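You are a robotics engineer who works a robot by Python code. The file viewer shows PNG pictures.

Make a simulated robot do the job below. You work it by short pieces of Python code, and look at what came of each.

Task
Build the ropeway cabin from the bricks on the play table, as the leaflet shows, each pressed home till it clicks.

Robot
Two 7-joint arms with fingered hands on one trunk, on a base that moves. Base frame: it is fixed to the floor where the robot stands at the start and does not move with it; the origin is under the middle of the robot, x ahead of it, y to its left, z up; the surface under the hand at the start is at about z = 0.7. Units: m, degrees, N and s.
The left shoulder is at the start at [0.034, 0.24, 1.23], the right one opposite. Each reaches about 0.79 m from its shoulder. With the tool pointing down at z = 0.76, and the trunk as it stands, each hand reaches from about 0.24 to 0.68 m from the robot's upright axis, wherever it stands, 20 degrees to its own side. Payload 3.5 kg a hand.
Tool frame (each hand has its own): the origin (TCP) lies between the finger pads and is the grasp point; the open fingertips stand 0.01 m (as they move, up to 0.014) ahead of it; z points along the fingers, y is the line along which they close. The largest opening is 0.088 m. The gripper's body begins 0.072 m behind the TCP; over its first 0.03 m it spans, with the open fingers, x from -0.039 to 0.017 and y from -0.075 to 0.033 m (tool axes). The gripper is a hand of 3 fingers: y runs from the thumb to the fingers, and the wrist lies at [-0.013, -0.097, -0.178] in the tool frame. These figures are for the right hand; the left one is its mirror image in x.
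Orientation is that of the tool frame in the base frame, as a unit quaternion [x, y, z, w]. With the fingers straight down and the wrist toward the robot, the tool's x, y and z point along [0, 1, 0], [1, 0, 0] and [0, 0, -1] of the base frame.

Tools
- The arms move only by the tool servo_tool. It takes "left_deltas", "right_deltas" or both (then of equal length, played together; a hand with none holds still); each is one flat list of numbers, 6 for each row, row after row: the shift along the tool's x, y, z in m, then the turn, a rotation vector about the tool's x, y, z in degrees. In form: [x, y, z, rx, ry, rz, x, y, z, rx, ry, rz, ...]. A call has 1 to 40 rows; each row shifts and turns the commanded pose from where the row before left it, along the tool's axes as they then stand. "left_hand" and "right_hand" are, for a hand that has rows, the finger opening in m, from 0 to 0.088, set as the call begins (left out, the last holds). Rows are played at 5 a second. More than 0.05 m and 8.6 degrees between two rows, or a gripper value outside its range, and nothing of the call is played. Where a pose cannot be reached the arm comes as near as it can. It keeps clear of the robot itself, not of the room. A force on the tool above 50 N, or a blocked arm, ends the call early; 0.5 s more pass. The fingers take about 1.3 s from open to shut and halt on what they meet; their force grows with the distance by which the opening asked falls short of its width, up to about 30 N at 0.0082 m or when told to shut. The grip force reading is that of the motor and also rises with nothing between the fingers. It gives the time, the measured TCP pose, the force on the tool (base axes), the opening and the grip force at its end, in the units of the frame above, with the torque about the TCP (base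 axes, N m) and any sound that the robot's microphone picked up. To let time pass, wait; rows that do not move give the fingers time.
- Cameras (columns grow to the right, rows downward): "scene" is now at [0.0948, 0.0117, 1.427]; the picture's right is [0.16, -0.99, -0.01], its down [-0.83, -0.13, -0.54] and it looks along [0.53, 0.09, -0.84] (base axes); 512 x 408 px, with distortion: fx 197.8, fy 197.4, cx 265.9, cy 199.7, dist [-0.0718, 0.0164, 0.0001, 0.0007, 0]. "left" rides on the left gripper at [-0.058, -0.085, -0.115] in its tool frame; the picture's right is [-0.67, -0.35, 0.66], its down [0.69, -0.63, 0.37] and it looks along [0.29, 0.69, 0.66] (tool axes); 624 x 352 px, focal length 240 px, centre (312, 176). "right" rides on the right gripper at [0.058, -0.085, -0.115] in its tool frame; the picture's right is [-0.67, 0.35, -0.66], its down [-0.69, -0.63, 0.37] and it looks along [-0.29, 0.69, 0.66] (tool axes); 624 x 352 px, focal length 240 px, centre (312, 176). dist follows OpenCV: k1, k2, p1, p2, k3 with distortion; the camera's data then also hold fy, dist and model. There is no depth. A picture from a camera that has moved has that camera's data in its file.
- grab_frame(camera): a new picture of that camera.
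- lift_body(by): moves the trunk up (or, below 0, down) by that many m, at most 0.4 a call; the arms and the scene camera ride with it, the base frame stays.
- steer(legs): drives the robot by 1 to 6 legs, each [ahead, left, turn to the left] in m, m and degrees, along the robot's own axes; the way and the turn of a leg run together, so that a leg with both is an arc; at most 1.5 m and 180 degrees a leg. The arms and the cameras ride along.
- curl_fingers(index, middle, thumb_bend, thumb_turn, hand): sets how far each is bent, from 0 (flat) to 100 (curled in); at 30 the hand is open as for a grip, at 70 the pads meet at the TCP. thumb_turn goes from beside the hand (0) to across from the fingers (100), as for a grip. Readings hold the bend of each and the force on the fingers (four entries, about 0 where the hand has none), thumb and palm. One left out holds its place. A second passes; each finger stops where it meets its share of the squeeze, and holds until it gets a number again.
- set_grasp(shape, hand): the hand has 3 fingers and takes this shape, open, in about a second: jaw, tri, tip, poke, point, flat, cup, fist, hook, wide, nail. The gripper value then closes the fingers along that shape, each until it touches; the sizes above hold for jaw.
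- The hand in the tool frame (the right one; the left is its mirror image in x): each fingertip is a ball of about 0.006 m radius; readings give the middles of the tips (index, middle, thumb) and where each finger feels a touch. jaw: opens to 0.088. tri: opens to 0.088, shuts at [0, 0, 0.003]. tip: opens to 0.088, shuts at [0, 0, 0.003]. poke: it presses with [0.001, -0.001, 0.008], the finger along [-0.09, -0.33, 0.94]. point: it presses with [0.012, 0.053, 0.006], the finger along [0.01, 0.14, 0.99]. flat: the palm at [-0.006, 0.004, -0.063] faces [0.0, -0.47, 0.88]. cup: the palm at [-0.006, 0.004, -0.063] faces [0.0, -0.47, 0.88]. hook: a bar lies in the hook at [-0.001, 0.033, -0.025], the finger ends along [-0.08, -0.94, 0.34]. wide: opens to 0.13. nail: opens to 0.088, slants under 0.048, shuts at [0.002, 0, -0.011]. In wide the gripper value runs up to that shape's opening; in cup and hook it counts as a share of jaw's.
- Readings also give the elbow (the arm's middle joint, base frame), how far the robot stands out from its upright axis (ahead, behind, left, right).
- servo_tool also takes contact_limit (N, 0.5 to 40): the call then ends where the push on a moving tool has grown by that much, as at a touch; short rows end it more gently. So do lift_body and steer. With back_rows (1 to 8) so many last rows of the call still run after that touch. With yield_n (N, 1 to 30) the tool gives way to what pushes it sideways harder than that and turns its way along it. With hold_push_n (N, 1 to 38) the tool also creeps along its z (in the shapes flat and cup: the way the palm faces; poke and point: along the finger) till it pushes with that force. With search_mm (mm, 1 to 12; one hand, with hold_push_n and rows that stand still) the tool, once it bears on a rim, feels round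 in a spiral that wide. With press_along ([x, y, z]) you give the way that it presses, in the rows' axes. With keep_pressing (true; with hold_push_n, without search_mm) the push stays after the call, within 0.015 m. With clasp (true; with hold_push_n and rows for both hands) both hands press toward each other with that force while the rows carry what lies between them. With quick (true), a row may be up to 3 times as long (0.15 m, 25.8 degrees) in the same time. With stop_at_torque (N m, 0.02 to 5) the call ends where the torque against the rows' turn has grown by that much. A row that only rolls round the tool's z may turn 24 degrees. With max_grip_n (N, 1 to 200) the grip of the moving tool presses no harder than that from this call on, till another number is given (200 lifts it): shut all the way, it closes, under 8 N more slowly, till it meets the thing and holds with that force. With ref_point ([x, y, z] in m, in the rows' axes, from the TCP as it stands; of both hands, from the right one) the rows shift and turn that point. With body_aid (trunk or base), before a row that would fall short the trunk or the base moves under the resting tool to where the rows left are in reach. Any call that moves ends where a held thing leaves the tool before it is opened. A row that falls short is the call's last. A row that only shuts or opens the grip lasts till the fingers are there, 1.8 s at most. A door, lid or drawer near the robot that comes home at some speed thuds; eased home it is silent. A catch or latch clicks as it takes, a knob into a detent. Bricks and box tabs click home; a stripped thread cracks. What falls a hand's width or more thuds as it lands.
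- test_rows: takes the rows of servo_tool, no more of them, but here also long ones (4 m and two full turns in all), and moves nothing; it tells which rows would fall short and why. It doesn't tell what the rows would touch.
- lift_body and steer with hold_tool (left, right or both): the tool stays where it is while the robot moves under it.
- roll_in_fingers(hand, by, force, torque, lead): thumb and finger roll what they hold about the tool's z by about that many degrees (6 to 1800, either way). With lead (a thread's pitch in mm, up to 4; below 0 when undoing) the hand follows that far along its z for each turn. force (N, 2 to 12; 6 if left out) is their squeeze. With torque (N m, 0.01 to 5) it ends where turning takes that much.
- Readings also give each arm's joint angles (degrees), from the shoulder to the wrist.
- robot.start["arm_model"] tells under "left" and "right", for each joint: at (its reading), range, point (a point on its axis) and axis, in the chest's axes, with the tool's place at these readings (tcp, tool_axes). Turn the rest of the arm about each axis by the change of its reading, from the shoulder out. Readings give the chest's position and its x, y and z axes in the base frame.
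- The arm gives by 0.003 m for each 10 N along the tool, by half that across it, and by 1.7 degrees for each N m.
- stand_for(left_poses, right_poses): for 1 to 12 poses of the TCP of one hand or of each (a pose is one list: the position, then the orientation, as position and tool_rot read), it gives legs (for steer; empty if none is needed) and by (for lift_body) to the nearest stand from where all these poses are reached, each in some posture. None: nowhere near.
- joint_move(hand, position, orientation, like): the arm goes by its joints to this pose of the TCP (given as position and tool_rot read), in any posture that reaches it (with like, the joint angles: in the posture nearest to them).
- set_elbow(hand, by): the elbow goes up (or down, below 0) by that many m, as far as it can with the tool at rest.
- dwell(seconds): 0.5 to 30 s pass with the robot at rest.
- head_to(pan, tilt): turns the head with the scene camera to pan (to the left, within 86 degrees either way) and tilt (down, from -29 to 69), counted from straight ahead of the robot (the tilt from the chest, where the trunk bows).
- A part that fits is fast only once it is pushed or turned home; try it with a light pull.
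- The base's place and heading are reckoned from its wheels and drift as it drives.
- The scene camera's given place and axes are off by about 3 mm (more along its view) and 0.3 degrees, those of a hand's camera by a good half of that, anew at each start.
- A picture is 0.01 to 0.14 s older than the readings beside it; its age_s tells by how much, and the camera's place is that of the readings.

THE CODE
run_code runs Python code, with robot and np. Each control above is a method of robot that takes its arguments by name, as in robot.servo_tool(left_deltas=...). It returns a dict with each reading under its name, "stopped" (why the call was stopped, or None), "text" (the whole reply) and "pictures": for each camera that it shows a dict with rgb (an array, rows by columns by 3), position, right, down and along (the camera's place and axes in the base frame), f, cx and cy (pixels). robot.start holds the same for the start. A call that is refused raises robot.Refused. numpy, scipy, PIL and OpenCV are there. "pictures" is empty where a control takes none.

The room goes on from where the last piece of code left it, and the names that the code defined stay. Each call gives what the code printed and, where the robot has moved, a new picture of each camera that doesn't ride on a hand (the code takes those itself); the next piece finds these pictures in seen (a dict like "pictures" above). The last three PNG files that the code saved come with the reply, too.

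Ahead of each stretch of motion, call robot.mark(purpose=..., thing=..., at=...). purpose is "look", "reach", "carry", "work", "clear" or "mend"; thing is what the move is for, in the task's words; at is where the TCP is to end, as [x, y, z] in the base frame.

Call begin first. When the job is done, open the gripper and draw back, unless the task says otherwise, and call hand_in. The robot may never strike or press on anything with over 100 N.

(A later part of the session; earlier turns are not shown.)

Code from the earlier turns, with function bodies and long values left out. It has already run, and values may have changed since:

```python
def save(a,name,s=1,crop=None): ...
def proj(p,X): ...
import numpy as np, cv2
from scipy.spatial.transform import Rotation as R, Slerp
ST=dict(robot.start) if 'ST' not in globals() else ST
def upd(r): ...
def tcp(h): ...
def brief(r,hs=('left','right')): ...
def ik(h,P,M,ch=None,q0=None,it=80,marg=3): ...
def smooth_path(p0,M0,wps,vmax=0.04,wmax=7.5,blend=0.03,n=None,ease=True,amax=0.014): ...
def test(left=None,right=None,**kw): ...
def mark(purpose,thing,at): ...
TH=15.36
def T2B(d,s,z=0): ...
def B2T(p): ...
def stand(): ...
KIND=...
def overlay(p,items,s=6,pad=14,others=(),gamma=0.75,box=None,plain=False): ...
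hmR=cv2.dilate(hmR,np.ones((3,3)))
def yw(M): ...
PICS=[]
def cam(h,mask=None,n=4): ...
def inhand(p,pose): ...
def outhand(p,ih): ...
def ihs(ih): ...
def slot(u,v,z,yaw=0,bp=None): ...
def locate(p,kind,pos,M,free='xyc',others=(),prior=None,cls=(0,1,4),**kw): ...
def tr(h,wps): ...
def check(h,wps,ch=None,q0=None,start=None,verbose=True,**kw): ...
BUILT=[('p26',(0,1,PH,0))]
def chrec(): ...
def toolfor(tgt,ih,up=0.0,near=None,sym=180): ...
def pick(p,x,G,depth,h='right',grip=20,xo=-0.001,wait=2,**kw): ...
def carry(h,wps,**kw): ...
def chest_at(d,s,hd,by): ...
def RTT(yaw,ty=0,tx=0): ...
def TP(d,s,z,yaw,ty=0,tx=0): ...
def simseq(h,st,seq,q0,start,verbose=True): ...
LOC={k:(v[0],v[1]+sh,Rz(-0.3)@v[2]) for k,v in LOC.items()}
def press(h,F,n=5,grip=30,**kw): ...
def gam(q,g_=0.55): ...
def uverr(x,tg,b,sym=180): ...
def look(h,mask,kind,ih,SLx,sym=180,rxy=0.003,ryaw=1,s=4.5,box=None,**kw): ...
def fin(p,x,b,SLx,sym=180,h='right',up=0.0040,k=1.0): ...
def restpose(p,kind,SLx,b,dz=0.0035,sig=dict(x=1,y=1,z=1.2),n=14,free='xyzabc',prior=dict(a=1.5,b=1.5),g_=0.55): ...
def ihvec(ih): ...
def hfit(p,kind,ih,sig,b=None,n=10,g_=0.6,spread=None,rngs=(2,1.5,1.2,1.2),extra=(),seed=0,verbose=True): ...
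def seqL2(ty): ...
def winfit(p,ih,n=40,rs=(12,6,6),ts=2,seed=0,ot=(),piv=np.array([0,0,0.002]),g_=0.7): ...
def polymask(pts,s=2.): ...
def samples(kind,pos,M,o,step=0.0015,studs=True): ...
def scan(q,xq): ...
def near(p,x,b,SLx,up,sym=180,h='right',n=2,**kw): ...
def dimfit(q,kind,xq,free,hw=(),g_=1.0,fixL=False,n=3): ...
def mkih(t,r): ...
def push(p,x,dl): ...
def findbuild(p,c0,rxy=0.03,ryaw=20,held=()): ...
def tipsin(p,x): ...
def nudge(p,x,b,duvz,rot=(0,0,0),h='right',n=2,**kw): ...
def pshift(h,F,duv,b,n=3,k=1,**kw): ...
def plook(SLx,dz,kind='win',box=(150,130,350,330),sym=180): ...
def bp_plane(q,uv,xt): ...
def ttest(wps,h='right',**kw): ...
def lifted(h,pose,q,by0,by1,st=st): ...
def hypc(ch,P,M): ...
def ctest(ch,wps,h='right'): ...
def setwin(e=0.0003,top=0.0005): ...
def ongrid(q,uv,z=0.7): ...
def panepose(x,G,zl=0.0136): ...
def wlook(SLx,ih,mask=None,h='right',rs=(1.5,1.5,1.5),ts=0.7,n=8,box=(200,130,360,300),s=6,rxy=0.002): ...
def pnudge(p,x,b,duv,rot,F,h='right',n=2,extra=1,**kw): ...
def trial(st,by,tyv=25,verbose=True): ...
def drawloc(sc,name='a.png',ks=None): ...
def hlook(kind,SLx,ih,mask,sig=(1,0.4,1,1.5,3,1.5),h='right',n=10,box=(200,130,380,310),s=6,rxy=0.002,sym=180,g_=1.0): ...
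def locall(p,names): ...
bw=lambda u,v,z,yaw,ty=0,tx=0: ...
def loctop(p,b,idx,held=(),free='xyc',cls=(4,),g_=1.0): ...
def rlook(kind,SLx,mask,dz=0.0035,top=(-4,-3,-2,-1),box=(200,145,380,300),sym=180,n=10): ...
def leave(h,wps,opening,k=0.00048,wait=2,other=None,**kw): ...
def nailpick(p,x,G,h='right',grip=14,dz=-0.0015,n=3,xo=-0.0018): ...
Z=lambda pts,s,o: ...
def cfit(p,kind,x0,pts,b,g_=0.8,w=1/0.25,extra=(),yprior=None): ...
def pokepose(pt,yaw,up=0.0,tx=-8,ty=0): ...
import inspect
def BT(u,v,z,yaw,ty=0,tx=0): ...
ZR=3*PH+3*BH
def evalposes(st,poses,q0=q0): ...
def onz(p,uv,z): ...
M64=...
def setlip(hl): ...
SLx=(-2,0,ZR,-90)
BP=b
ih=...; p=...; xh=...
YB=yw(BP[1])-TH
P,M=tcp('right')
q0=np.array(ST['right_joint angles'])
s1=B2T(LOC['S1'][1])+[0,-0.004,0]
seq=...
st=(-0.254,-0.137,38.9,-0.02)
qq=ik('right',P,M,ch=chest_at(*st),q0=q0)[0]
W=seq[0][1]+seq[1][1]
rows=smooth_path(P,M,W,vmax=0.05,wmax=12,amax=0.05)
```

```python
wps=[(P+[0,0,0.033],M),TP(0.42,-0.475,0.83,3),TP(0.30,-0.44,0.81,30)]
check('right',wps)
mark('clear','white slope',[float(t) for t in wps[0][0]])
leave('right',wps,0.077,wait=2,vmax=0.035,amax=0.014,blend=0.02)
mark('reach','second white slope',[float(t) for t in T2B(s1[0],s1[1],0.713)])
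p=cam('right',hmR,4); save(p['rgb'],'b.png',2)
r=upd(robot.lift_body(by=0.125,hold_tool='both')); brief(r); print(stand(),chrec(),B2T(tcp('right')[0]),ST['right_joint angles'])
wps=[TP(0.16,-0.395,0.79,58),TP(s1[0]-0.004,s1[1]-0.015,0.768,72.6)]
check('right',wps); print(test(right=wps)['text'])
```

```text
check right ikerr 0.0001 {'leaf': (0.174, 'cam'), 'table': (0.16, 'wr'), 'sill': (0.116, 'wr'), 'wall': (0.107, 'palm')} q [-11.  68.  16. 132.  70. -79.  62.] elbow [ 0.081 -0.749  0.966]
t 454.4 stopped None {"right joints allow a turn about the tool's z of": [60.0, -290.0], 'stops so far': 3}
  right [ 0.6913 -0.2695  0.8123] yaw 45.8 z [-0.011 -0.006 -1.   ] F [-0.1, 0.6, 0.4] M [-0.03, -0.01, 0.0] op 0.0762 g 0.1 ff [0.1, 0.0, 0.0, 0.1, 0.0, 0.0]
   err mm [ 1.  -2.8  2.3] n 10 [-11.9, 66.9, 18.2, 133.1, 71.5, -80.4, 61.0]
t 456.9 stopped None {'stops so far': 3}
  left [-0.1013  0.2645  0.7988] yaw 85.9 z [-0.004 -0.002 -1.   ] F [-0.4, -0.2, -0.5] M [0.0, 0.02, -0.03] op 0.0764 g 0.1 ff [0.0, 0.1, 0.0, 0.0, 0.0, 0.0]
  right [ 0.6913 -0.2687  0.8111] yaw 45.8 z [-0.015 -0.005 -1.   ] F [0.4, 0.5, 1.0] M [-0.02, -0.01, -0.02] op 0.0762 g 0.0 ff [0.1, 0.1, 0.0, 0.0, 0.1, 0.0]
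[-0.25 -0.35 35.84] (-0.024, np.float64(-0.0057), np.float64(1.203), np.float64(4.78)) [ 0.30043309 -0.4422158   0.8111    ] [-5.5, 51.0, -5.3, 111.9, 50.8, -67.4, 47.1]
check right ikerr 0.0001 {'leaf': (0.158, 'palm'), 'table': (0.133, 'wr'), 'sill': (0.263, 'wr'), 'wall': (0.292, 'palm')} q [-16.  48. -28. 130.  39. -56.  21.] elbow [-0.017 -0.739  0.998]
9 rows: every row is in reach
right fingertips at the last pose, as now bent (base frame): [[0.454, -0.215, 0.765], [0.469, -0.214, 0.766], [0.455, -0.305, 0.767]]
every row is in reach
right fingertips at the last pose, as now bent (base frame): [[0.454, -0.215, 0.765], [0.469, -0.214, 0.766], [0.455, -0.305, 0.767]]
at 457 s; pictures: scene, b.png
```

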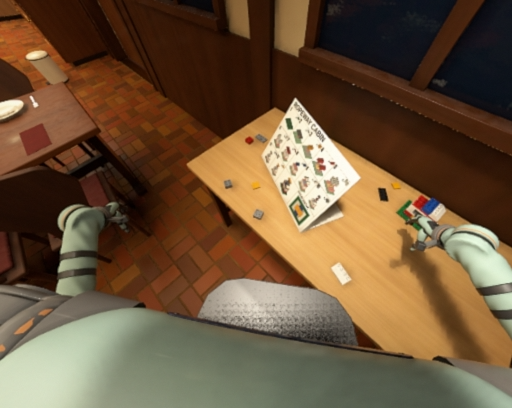

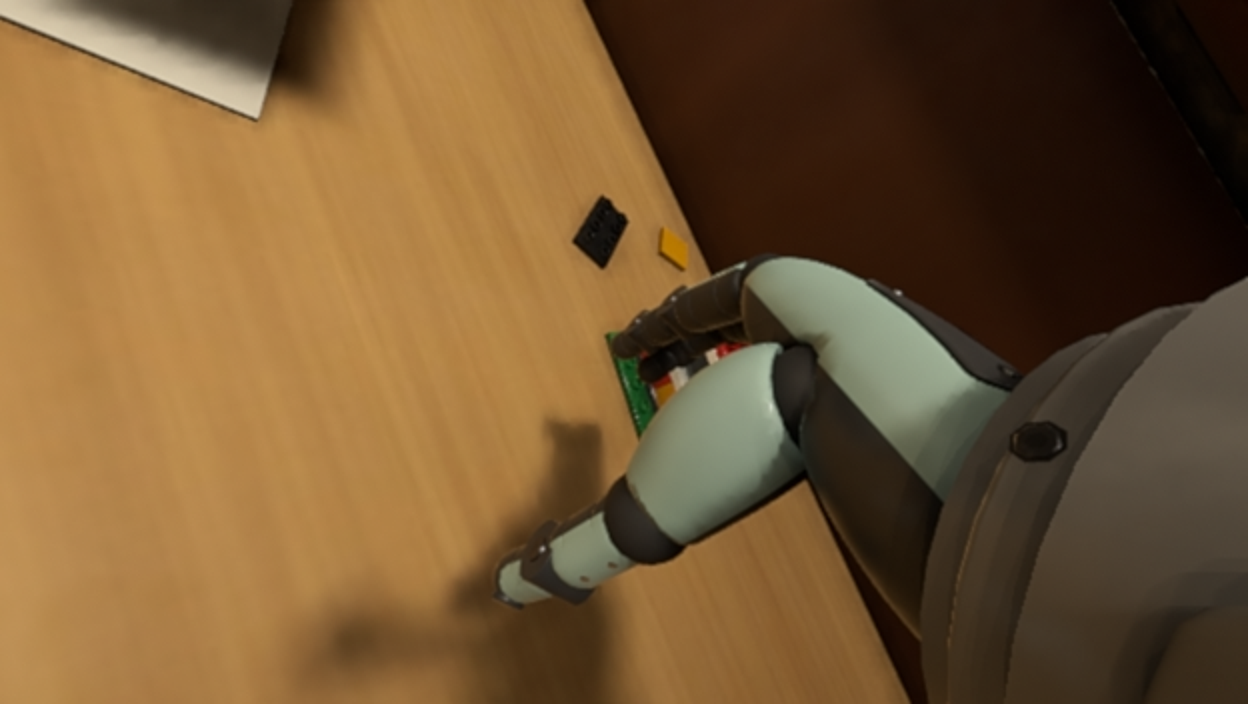

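```python
carry('right',wps,vmax=0.04,amax=0.014,blend=0.03)
p=cam('right',hmR,6)
x=locate(p,'slope',T2B(s1[0],s1[1],0.7),LOC['S1'][2],rxy=0.012); print(B2T(x[0]),yw(x[1])-TH)
save(overlay(p,[('slope',*x)],6),'a.png')
```

```text
check right ikerr 0.0001 {'leaf': (0.158, 'palm'), 'table': (0.133, 'wr'), 'sill': (0.263, 'wr'), 'wall': (0.292, 'palm')} q [-16.  48. -28. 130.  39. -56.  21.] elbow [-0.017 -0.739  0.998]
t 459.6 stopped None {"right joints allow a turn about the tool's z of": [70.0, -320.0], 'stops so far': 3}
  right [ 0.4576 -0.2576  0.7671] yaw 87.8 z [-0.002  0.004 -1.   ] F [-0.8, -0.5, 0.6] M [-0.03, 0.01, -0.02] op 0.0762 g 0.1 ff [0.0, 0.0, 0.1, 0.0, 0.1, 0.0]
   err mm [ 0.7  1.5 -0.9] deg [ 0.23  0.11 -0.14] q [-15.7, 48.7, -28.2, 129.7, 39.0, -55.0, 21.3] n 9
coarse slope score 0.67 shift [3. 1.] yaw 0.0
slope pos [ 0.4602 -0.2433  0.7   ] yaw -92.28 up [0. 0.] moved [ 0.5 -0.7  0. ] n 263 med 0.20 in 0.85
[ 0.08436157 -0.35652581  0.7       ] -107.63824989352277
at 460 s; pictures: scene, a.png
```

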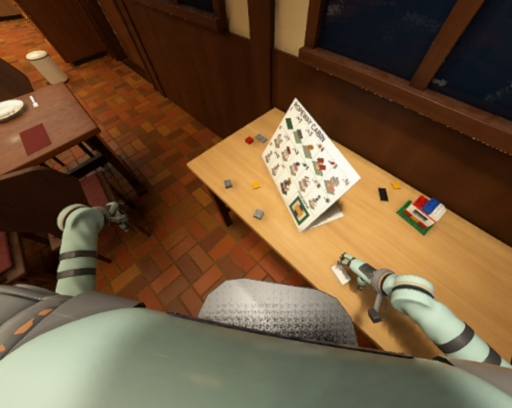

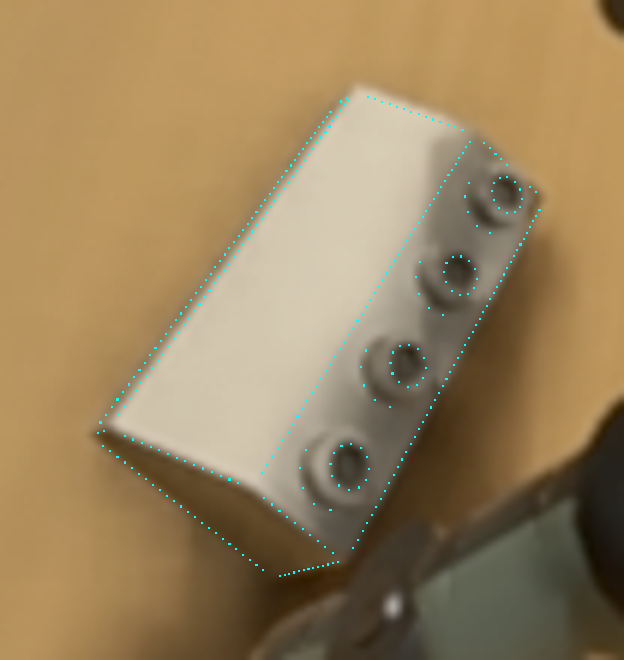

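```python
LOC['S1']=('slope',*x)
G=RTT(yw(x[1])-TH+180)
pick(p,x,G,0.0130,grip=18,xo=0.001)
p=cam('right',M64,6); ih0=inhand(p,x); print(ihs(ih0))
xh=hfit(p,'slope',(ih0[0]*[1,0,1]+[0,0.0017,0],ih0[1]),(2,0.4,1.5,2,3,3),n=12,g_=1.0); ih=inhand(p,xh); print(B2T(xh[0]),xh[1][:,2]); tipsin(p,xh)
save(overlay(p,[('slope',*xh)],6),'a.png')
```

```text
t 461.3 stopped None {"right joints allow a turn about the tool's z of": [60.0, -320.0], 'stops so far': 3}
  right [ 0.4615 -0.2439  0.7104] yaw 87.9 z [-0.    -0.004 -1.   ] F [-0.4, -0.1, 0.3] M [0.03, 0.01, 0.0] op 0.0762 g 0.1 ff [0.0, 0.0, 0.1, 0.0, 0.0, 0.0]
   err mm [ 1.2 -2.1  0.1] deg [-0.28 -0.09  0.23] q [-11.5, 43.1, -32.9, 116.9, 35.3, -47.9, 16.2] n 6
t 462.8 stopped None {'left_mean force': [0.23, -0.1, -0.07], 'right_mean force': [-0.05, 0.06, 0.03], 'right_touch': [[0.005, 0.0333, 0.0028], [-0.0103, 0.0332, 0.0035], [-0.0001, -0.0299, 0.0028]], "right joints allow a turn about the tool's z of": [60.0, -320.0], 'stops so far': 3}
  right [ 0.4612 -0.2448  0.7125] yaw 87.9 z [-0.    -0.004 -1.   ] F [-0.2, 0.2, 0.6] M [-0.05, -0.03, -0.01] op 0.0566 g 18.2 ff [11.7, 6.4, 0.0, 0.1, 18.0, 0.1]
inhand [ 0.1 -0.1 11.8] rot [-0.3  0.   0.2]
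  held 0.643 [ 2.8  1.9 11.2 -1.3  1.2  0.2]
  held 0.643 [ 2.8  1.9 11.1 -1.3  1.2  0.2]
  held 0.643 [ 2.8  1.9 11.1 -1.3  1.2  0.2]
[ 0.08239334 -0.35374516  0.70062738] [ 0.01937162 -0.01775776  0.99965464]
tips [[-35.2, -1.3, 7.4], [-35.1, 11.9, 7.0], [36.3, 2.4, 9.1]] touch [[-31.5, -2.5, 7.6], [-31.5, 12.8, 7.2], [31.6, 2.8, 9.1]]
at 463 s; pictures: scene, a.png
```

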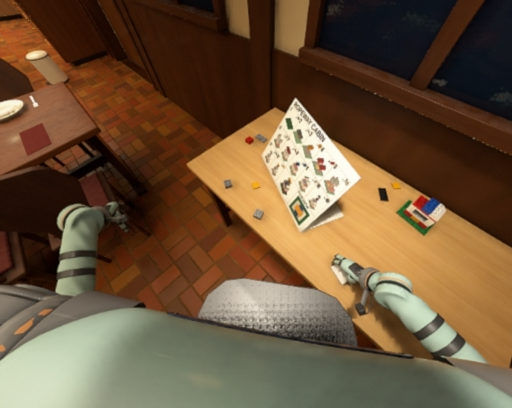

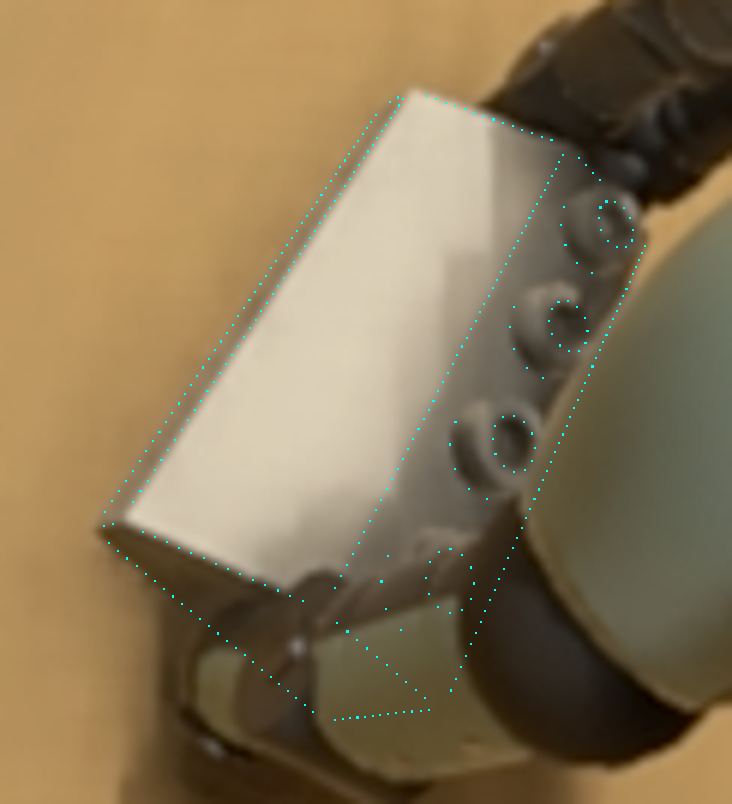

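```python
SLx=(2,0,ZR,90)
tg=slot(2+6/16,0,ZR,90)
Pg,Mg=toolfor(tg,ih,0.014,RTT(YB-90),360); print(B2T(Pg),yw(Mg)-TH-90,Mg[:,2])
P,M=tcp('right')
wps=[(P+[0,0,0.015],M),TP(0.095,-0.36,0.76,68),TP(0.23,-0.395,0.805,38),TP(0.42,-0.405,0.825,-2),(Pg+[0,0,0.016]+BP[1]@np.array([0.005,0.006,0]),Mg),(Pg,Mg)]
mark('carry','second white slope',[float(t) for t in toolfor(slot(*SLx),ih,0,RTT(YB-90),360)[0]])
carry('right',wps,vmax=0.042,amax=0.014,blend=0.02,wmax=8)
p=cam('right',M64,6); b=findbuild(p,BP,0.006,2,held=[('slope',*outhand(p,ih))]); BP=b
p,xh,b,ih=hlook('slope',SLx,(ih[0]*[1,0,1]+[0,0.0017,0],ih[1]),M64,sig=(1,0.4,1,1.5,3,1.5),box=(170,120,400,352),s=5,g_=1.0,sym=360); tipsin(p,xh)
```

```text
[ 0.48164383 -0.4181053   0.80205312] -7.181774888881222 [-0.01886168 -0.02313127 -0.99955449]
check right ikerr 0.0002 {'leaf': (0.108, 'cam'), 'table': (0.087, 'wr'), 'sill': (0.106, 'wr'), 'wall': (0.099, 'palm')} q [ 30.  35.  -3.  65.  32. -78.  67.] elbow [ 0.139 -0.557  0.995]
t 466.8 stopped None {'right_touch': [[0.0051, 0.0328, 0.0046], [-0.0104, 0.034, 0.0029], [-0.0005, -0.0297, 0.0027]], "right joints allow a turn about the tool's z of": [60.0, -80.0], 'stops so far': 3}
  right [ 0.8581 -0.1974  0.8005] yaw 8.1 z [-0.021 -0.024 -0.999] F [0.3, 0.3, 0.3] M [-0.03, -0.04, 0.03] op 0.0565 g 17.9 ff [10.7, 6.9, 0.1, 0.0, 17.7, 0.0]
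   err mm [-1.6  0.1 -1.6] deg [-0.06  0.12 -0.05] q [29.8, 34.5, -1.9, 65.6, 30.9, -78.3, 66.0] n 15
[[ 0.694  0.     0.     0.   ]
 [ 0.646  0.     0.002  0.   ]
 [ 0.626  0.     0.    -2.   ]
 [ 0.583  0.     0.     2.   ]]
coarse build 0.70 [0.    0.001 0.   ]
build [ 0.4782 -0.4523  0.7005] yaw 82.22 n 1670 med 0.41
  held 0.587 [ 3.3  1.9 10.8 -0.4  4.9  0.4]
  held 0.580 [ 2.4  2.1 10.9 -0.   2.2 -0.7]
  held 0.577 [ 3.4  1.9 11.5 -0.5  7.2  0.3]
OFF u,v,z mm [ 8.61 -2.69 13.17]  rot about u,v,z [0.37 3.29 0.28]
tips [[-34.3, -2.2, 6.1], [-35.0, 11.8, 8.0], [35.3, 4.0, 8.3]] touch [[-30.9, -2.5, 5.8], [-32.2, 12.8, 8.8], [31.5, 3.3, 8.6]]
at 467 s; pictures: scene, a.png
```

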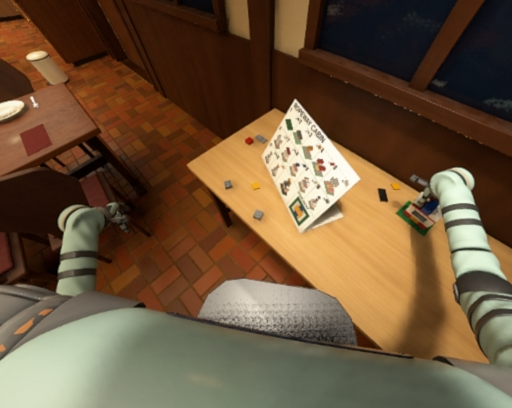

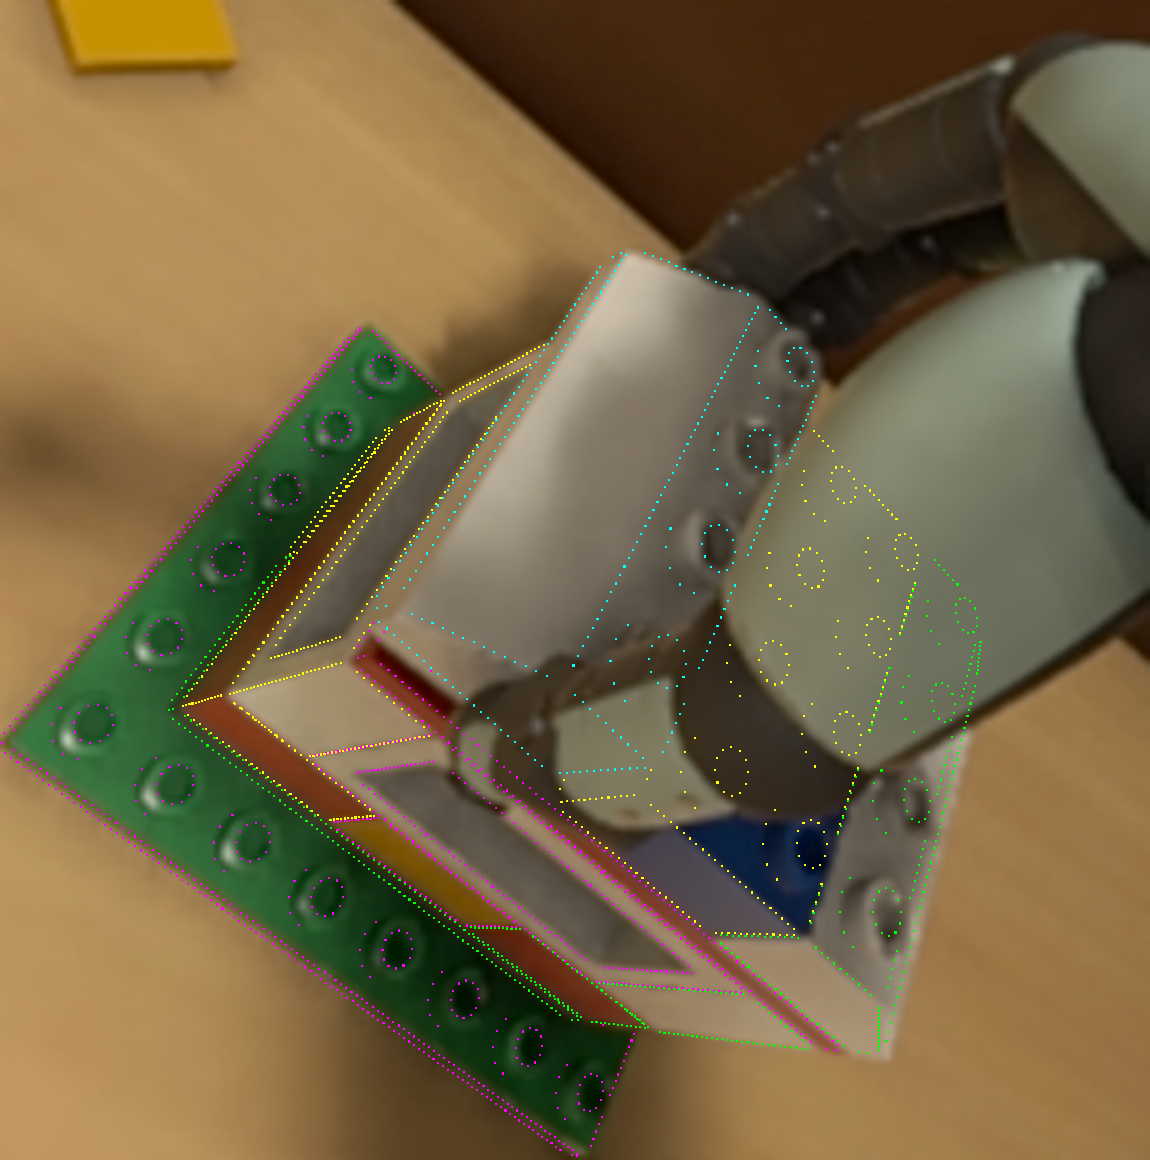

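```python
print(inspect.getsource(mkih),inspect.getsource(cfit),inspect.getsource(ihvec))
pp=PICS[-3]
ihp=inhand(pp,hfit(pp,'slope',(ih0[0]*[1,0,1]+[0,0.0017,0],ih0[1]),(2,0.4,1.5,2,3,3),n=4,g_=1.0))
box=(230,160,350,280)
A=overlay(pp,[('slope',*outhand(pp,ihp))],7,box=box,gamma=1.0); B=overlay(p,[('slope',*outhand(p,ihp))],7,box=box,gamma=1.0)
save(np.hstack([A,B]),'a.png'); print(uverr(outhand(p,ihp),slot(*SLx,bp=b),b,360))
```

```text
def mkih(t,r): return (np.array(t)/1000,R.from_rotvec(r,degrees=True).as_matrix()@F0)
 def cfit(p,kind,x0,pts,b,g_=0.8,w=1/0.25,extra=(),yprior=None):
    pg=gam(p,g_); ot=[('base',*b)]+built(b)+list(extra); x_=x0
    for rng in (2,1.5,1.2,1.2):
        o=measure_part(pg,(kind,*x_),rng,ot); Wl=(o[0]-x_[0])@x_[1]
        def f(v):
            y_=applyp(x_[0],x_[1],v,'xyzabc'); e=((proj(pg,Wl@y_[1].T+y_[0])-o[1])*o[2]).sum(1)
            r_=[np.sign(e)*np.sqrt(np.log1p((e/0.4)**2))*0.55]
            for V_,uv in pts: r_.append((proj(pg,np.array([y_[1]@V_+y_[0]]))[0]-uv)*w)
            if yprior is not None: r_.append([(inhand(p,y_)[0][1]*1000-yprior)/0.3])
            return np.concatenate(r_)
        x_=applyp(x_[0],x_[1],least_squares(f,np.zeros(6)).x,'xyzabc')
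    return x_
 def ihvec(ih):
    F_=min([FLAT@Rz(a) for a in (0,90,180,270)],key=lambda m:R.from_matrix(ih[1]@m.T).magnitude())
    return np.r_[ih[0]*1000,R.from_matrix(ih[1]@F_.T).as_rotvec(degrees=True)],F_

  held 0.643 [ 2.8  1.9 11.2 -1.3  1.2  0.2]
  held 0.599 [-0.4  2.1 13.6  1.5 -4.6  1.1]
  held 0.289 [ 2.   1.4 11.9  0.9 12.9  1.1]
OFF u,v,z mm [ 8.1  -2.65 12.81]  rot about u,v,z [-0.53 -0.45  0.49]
at 467 s; pictures: a.png
```

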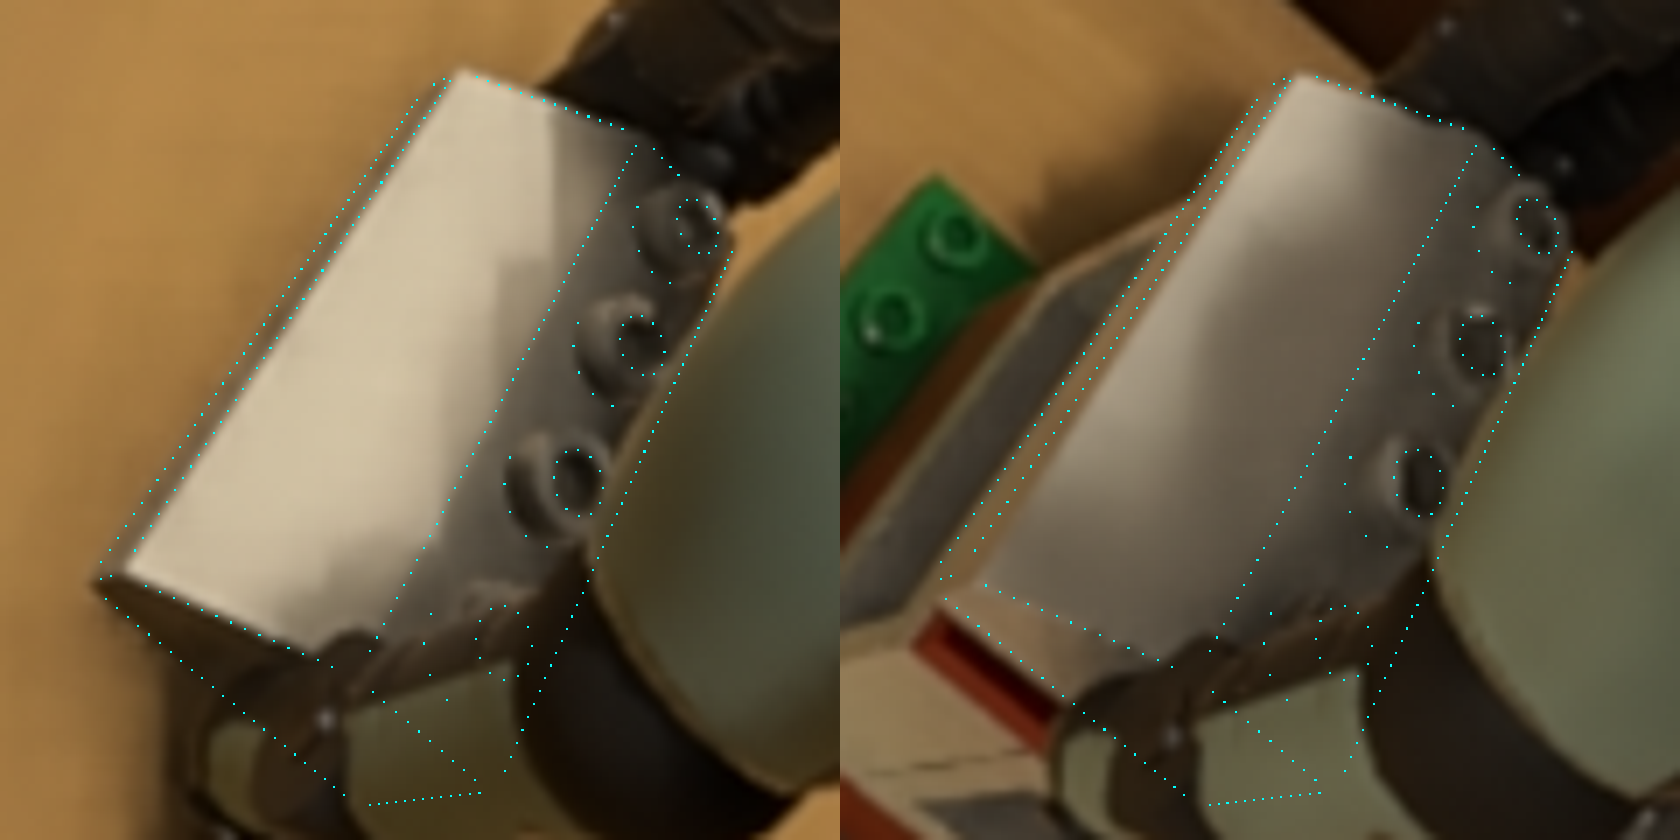

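```python
xh=hfit(p,'slope',ihp,(1.2,0.4,1.0,1.5,1.5,1.5),b,n=16,g_=1.0,rngs=(3,2,1.5,1.2,1.2),spread=(0.7,0.3,0.7,1,1,1))
box=(232,160,342,275)
A=overlay(p,[('slope',*xh)],8,box=box,gamma=0.8,plain=True); B=overlay(p,[('slope',*xh)],8,box=box,gamma=0.8)
save(np.hstack([A,B]),'a.png'); print(uverr(xh,slot(*SLx,bp=b),b,360))
for i in (9,5,4,3): print(i,((proj(p,np.array([xh[1]@KIND['slope']['V'][i]+xh[0]]))[0]-box[:2]+0.5)*8).round())
```

```text
held 0.564 [ 2.2  2.3 11.1 -0.1  1.7 -0.8]
  held 0.560 [ 2.2  2.3 11.1 -0.   1.6 -0.8]
  held 0.541 [ 2.1  2.2 10.9  0.1  1.2 -0.8]
OFF u,v,z mm [ 7.5  -2.32 12.93]  rot about u,v,z [0.63 0.06 1.44]
9 [144. 660.]
5 [ 98. 675.]
4 [509.  78.]
3 [720. 150.]
at 467 s; pictures: a.png
```

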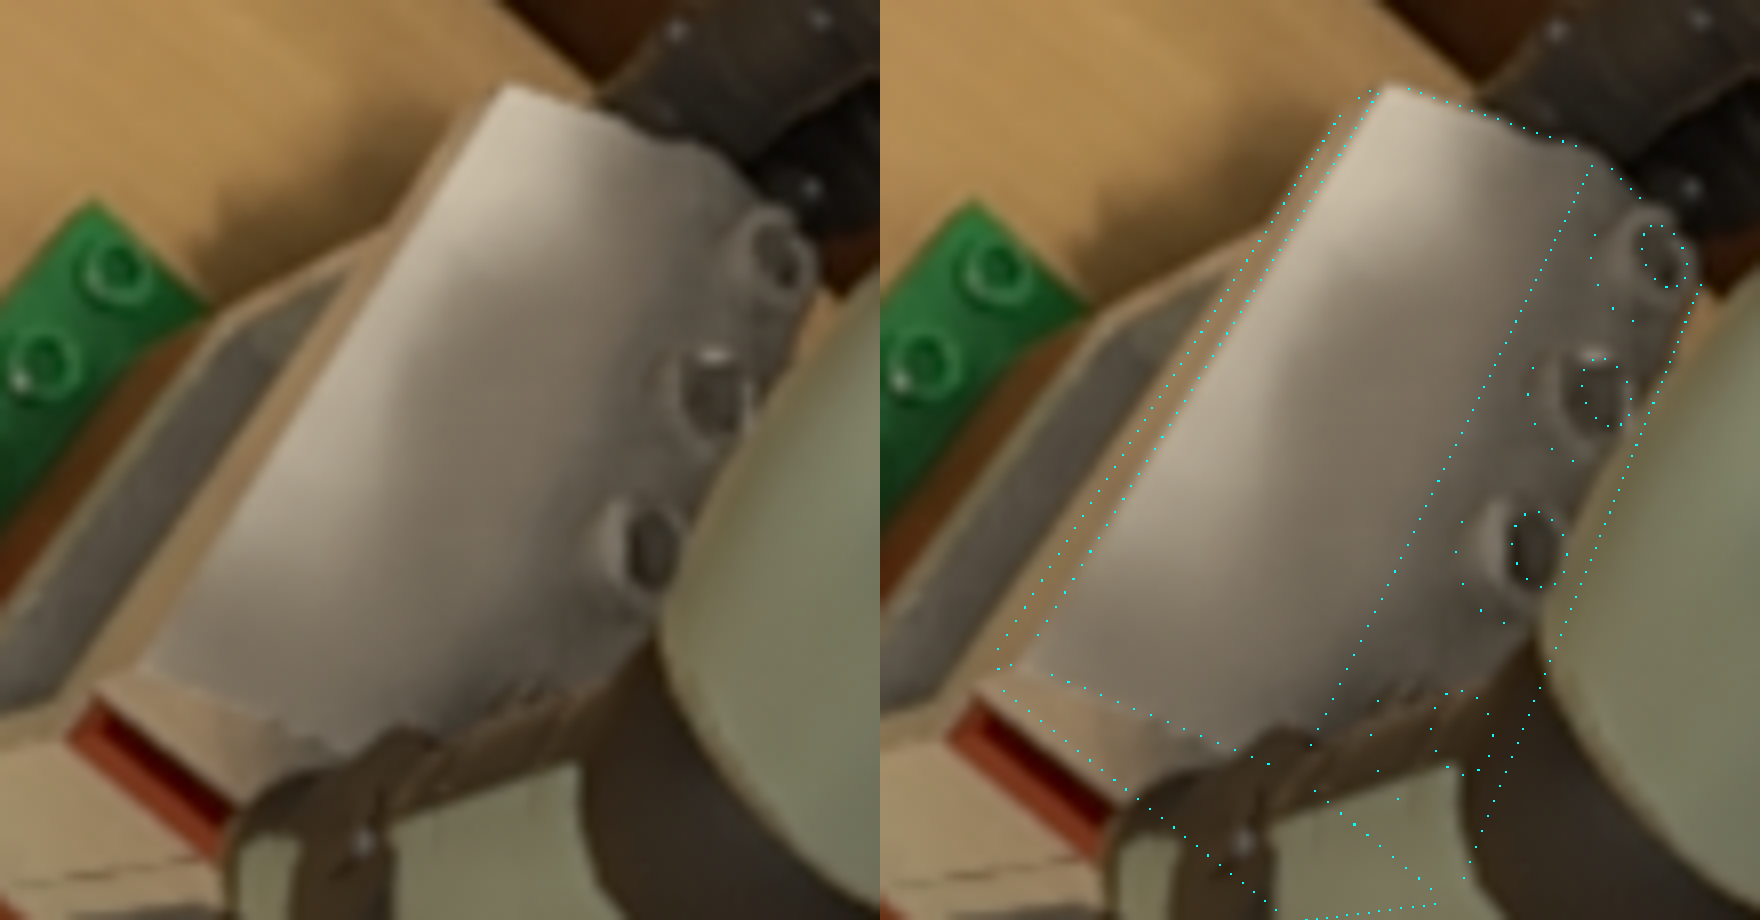

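```python
V=KIND['slope']['V']; px_=lambda X,Y:np.array([X/8-0.5+box[0],Y/8-0.5+box[1]])
xh=cfit(p,'slope',xh,[(V[9],px_(143,668)),(V[5],px_(97,685)),(V[4],px_(507,81))],b,g_=1.0,yprior=1.7)
ih=inhand(p,xh); print(ihs(ih)); print(uverr(xh,slot(*SLx,bp=b),b,360))
save(overlay(p,[('slope',*xh)],8,box=box,gamma=0.8),'a.png')
```

```text
inhand [ 1.9  1.6 10.1] rot [-0.  -0.6 -0.9]
OFF u,v,z mm [ 7.27 -2.94 13.9 ]  rot about u,v,z [ 0.7  -2.18  1.55]
at 467 s; pictures: a.png
```

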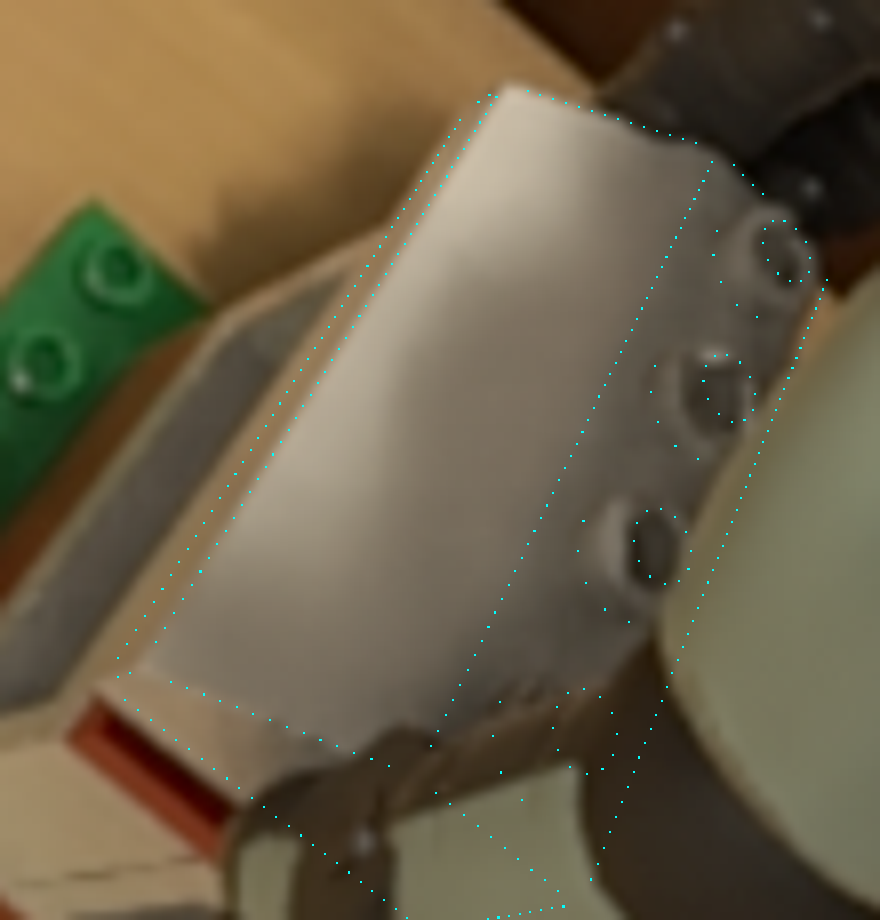

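```python
v_,F_=ihvec(ih); mk=lambda t,r:(np.array(t)/1000,R.from_rotvec(r,degrees=True).as_matrix()@F_)
ih=mk((2.1,1.8,10.6),(-0.1,0.8,-0.85)); xh=outhand(p,ih)
near(p,xh,b,(2+1.2/16,0,ZR,90),0.0062,sym=360)
p,xh,b,ih2=hlook('slope',SLx,ih,M64,sig=(0.7,0.3,0.7,1,1.5,1),box=(215,150,375,320),s=7,g_=1.0,sym=360); tipsin(p,xh)
print(uverr(outhand(p,ih),slot(*SLx,bp=b),b,360))
save(overlay(p,[('slope',*xh)],7,box=(215,150,375,320),gamma=0.8,plain=True),'b.png')
```

```text
move [ 3.32 -5.88 -7.32] [ 0.87 -0.52 -1.53]
t 467.9 stopped None {'right_touch': [[0.0049, 0.0342, 0.0043], [-0.0101, 0.034, 0.0024], [-0.0003, -0.0301, 0.0026]], "right joints allow a turn about the tool's z of": [60.0, -80.0], 'stops so far': 3}
  right [ 0.8598 -0.2019  0.7927] yaw 6.8 z [-0.012 -0.005 -1.   ] F [-0.1, 0.3, 0.5] M [0.03, -0.01, 0.01] op 0.0562 g 17.3 ff [11.0, 6.6, 0.1, 0.1, 17.6, 0.0]
   err mm [-1.6  1.4 -0.5] deg [0.21 0.01 0.22] q [28.8, 34.5, -1.6, 65.0, 29.7, -76.0, 66.9] n 3
coarse build 0.69 [ 0.002 -0.002  0.   ]
build [ 0.4793 -0.4541  0.7007] yaw 82.13 n 1776 med 0.37
  held 0.607 [ 3.   1.9 10.5 -0.2  1.8  0.5]
  held 0.600 [ 3.   1.9 10.5 -0.1  1.7  0.5]
  held 0.597 [ 3.   1.9 10.5 -0.   1.7  0.5]
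OFF u,v,z mm [ 2.37 -0.52  6.2 ]  rot about u,v,z [ 0.13  0.79 -1.13]
tips [[-35.2, -2.4, 6.2], [-35.0, 11.9, 7.2], [35.4, 3.5, 6.9]] touch [[-32.3, -2.4, 6.1], [-32.2, 12.6, 8.5], [32.0, 3.3, 8.1]]
OFF u,v,z mm [ 1.49 -0.68  6.16]  rot about u,v,z [ 0.21 -0.18  0.2 ]
at 468 s; pictures: scene, a.png, b.png
```

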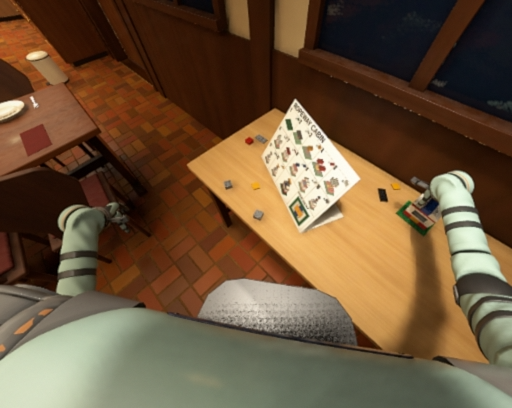

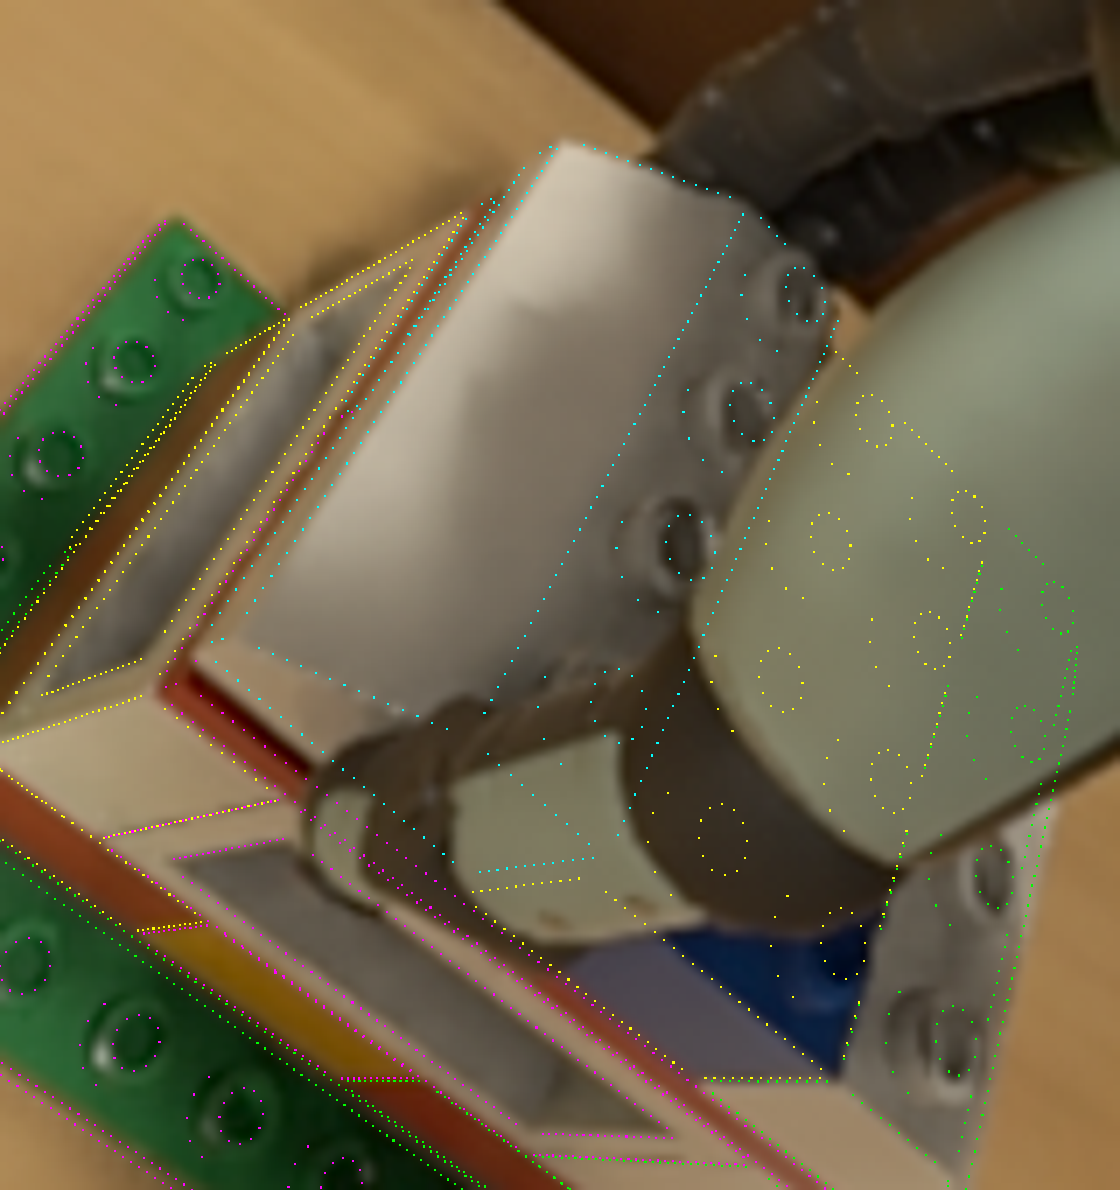

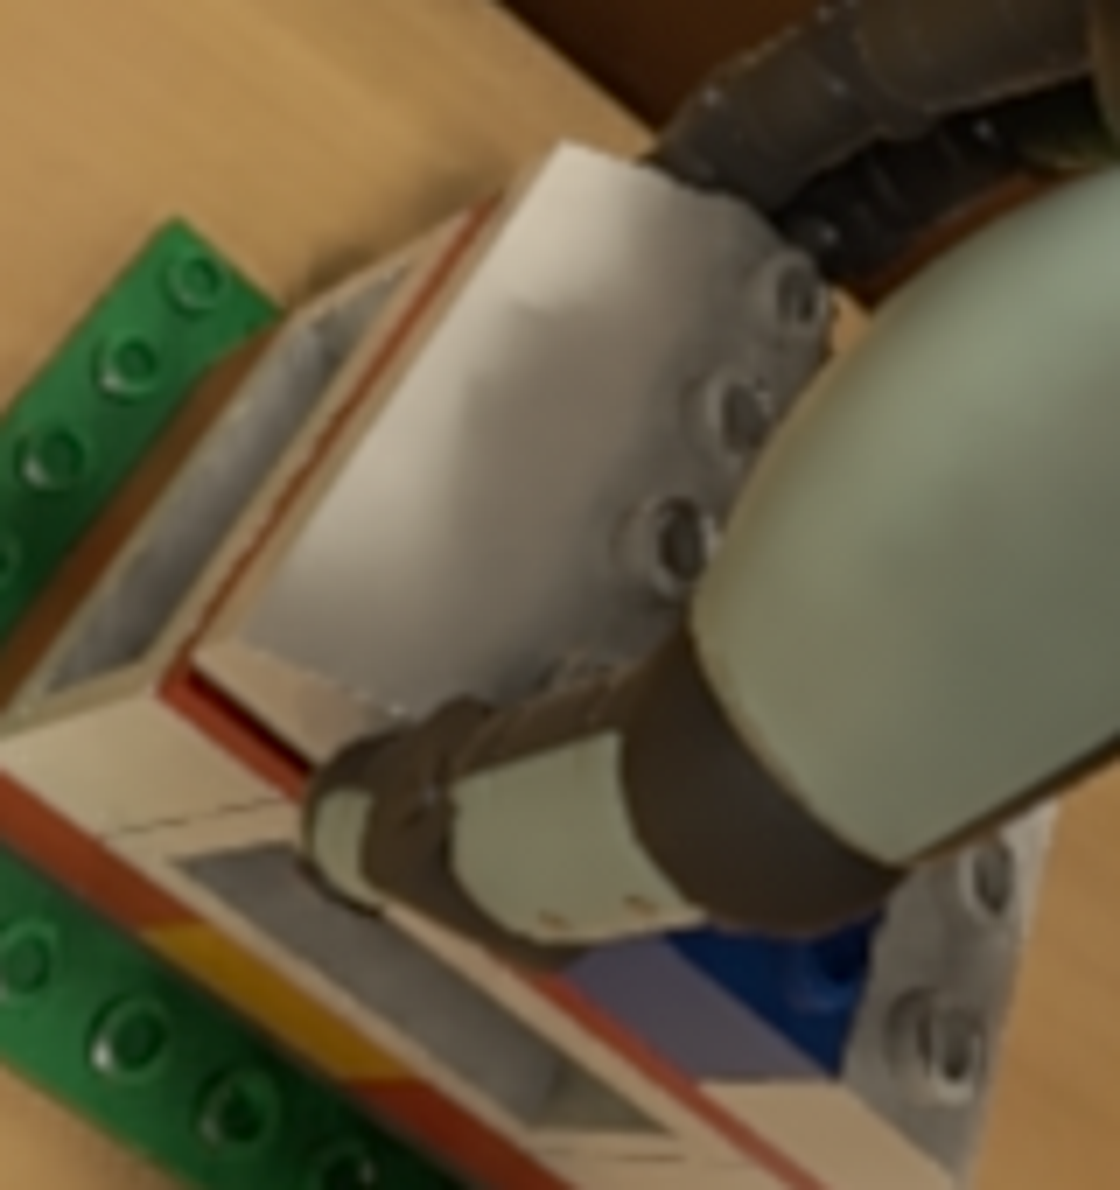

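```python
ih=ih2
nudge(p,xh,b,(-2.2,0.5,-1.0),rot=(0,-0.5,0.9),n=2)
p,xh,b,ih=hlook('slope',SLx,ih,M64,sig=(0.7,0.3,0.7,1,1.5,1),box=(215,150,375,320),s=7,g_=1.0,sym=360); tipsin(p,xh)
```

```text
t 468.4 stopped None {'right_touch': [[0.0051, 0.0339, 0.0042], [-0.0101, 0.0334, 0.0032], [0.0003, -0.0307, 0.0034]], "right joints allow a turn about the tool's z of": [60.0, -80.0], 'stops so far': 3}
  right [ 0.8622 -0.2028  0.7924] yaw 7.4 z [-0.008 -0.015 -1.   ] F [-0.1, -0.2, 0.7] M [-0.06, 0.0, 0.03] op 0.0562 g 17.3 ff [11.0, 6.7, 0.1, 0.0, 17.6, 0.1]
coarse build 0.72 [0.001 0.    1.   ]
build [ 0.4793 -0.4535  0.6997] yaw 82.69 n 1769 med 0.39
  held 0.607 [ 3.2  2.1 10.6 -0.1  2.4  0.9]
  held 0.599 [ 3.2  2.  10.6  0.4  2.7  0.5]
  held 0.599 [ 3.2  2.  10.6  0.4  2.7  0.5]
OFF u,v,z mm [1.53 0.43 5.29]  rot about u,v,z [-0.41  1.14 -1.54]
tips [[-35.0, -2.5, 6.2], [-34.9, 11.8, 7.4], [35.5, 3.9, 7.0]] touch [[-31.8, -2.6, 6.2], [-31.5, 12.5, 7.8], [32.7, 3.1, 7.4]]
at 468 s; pictures: scene, a.png
```

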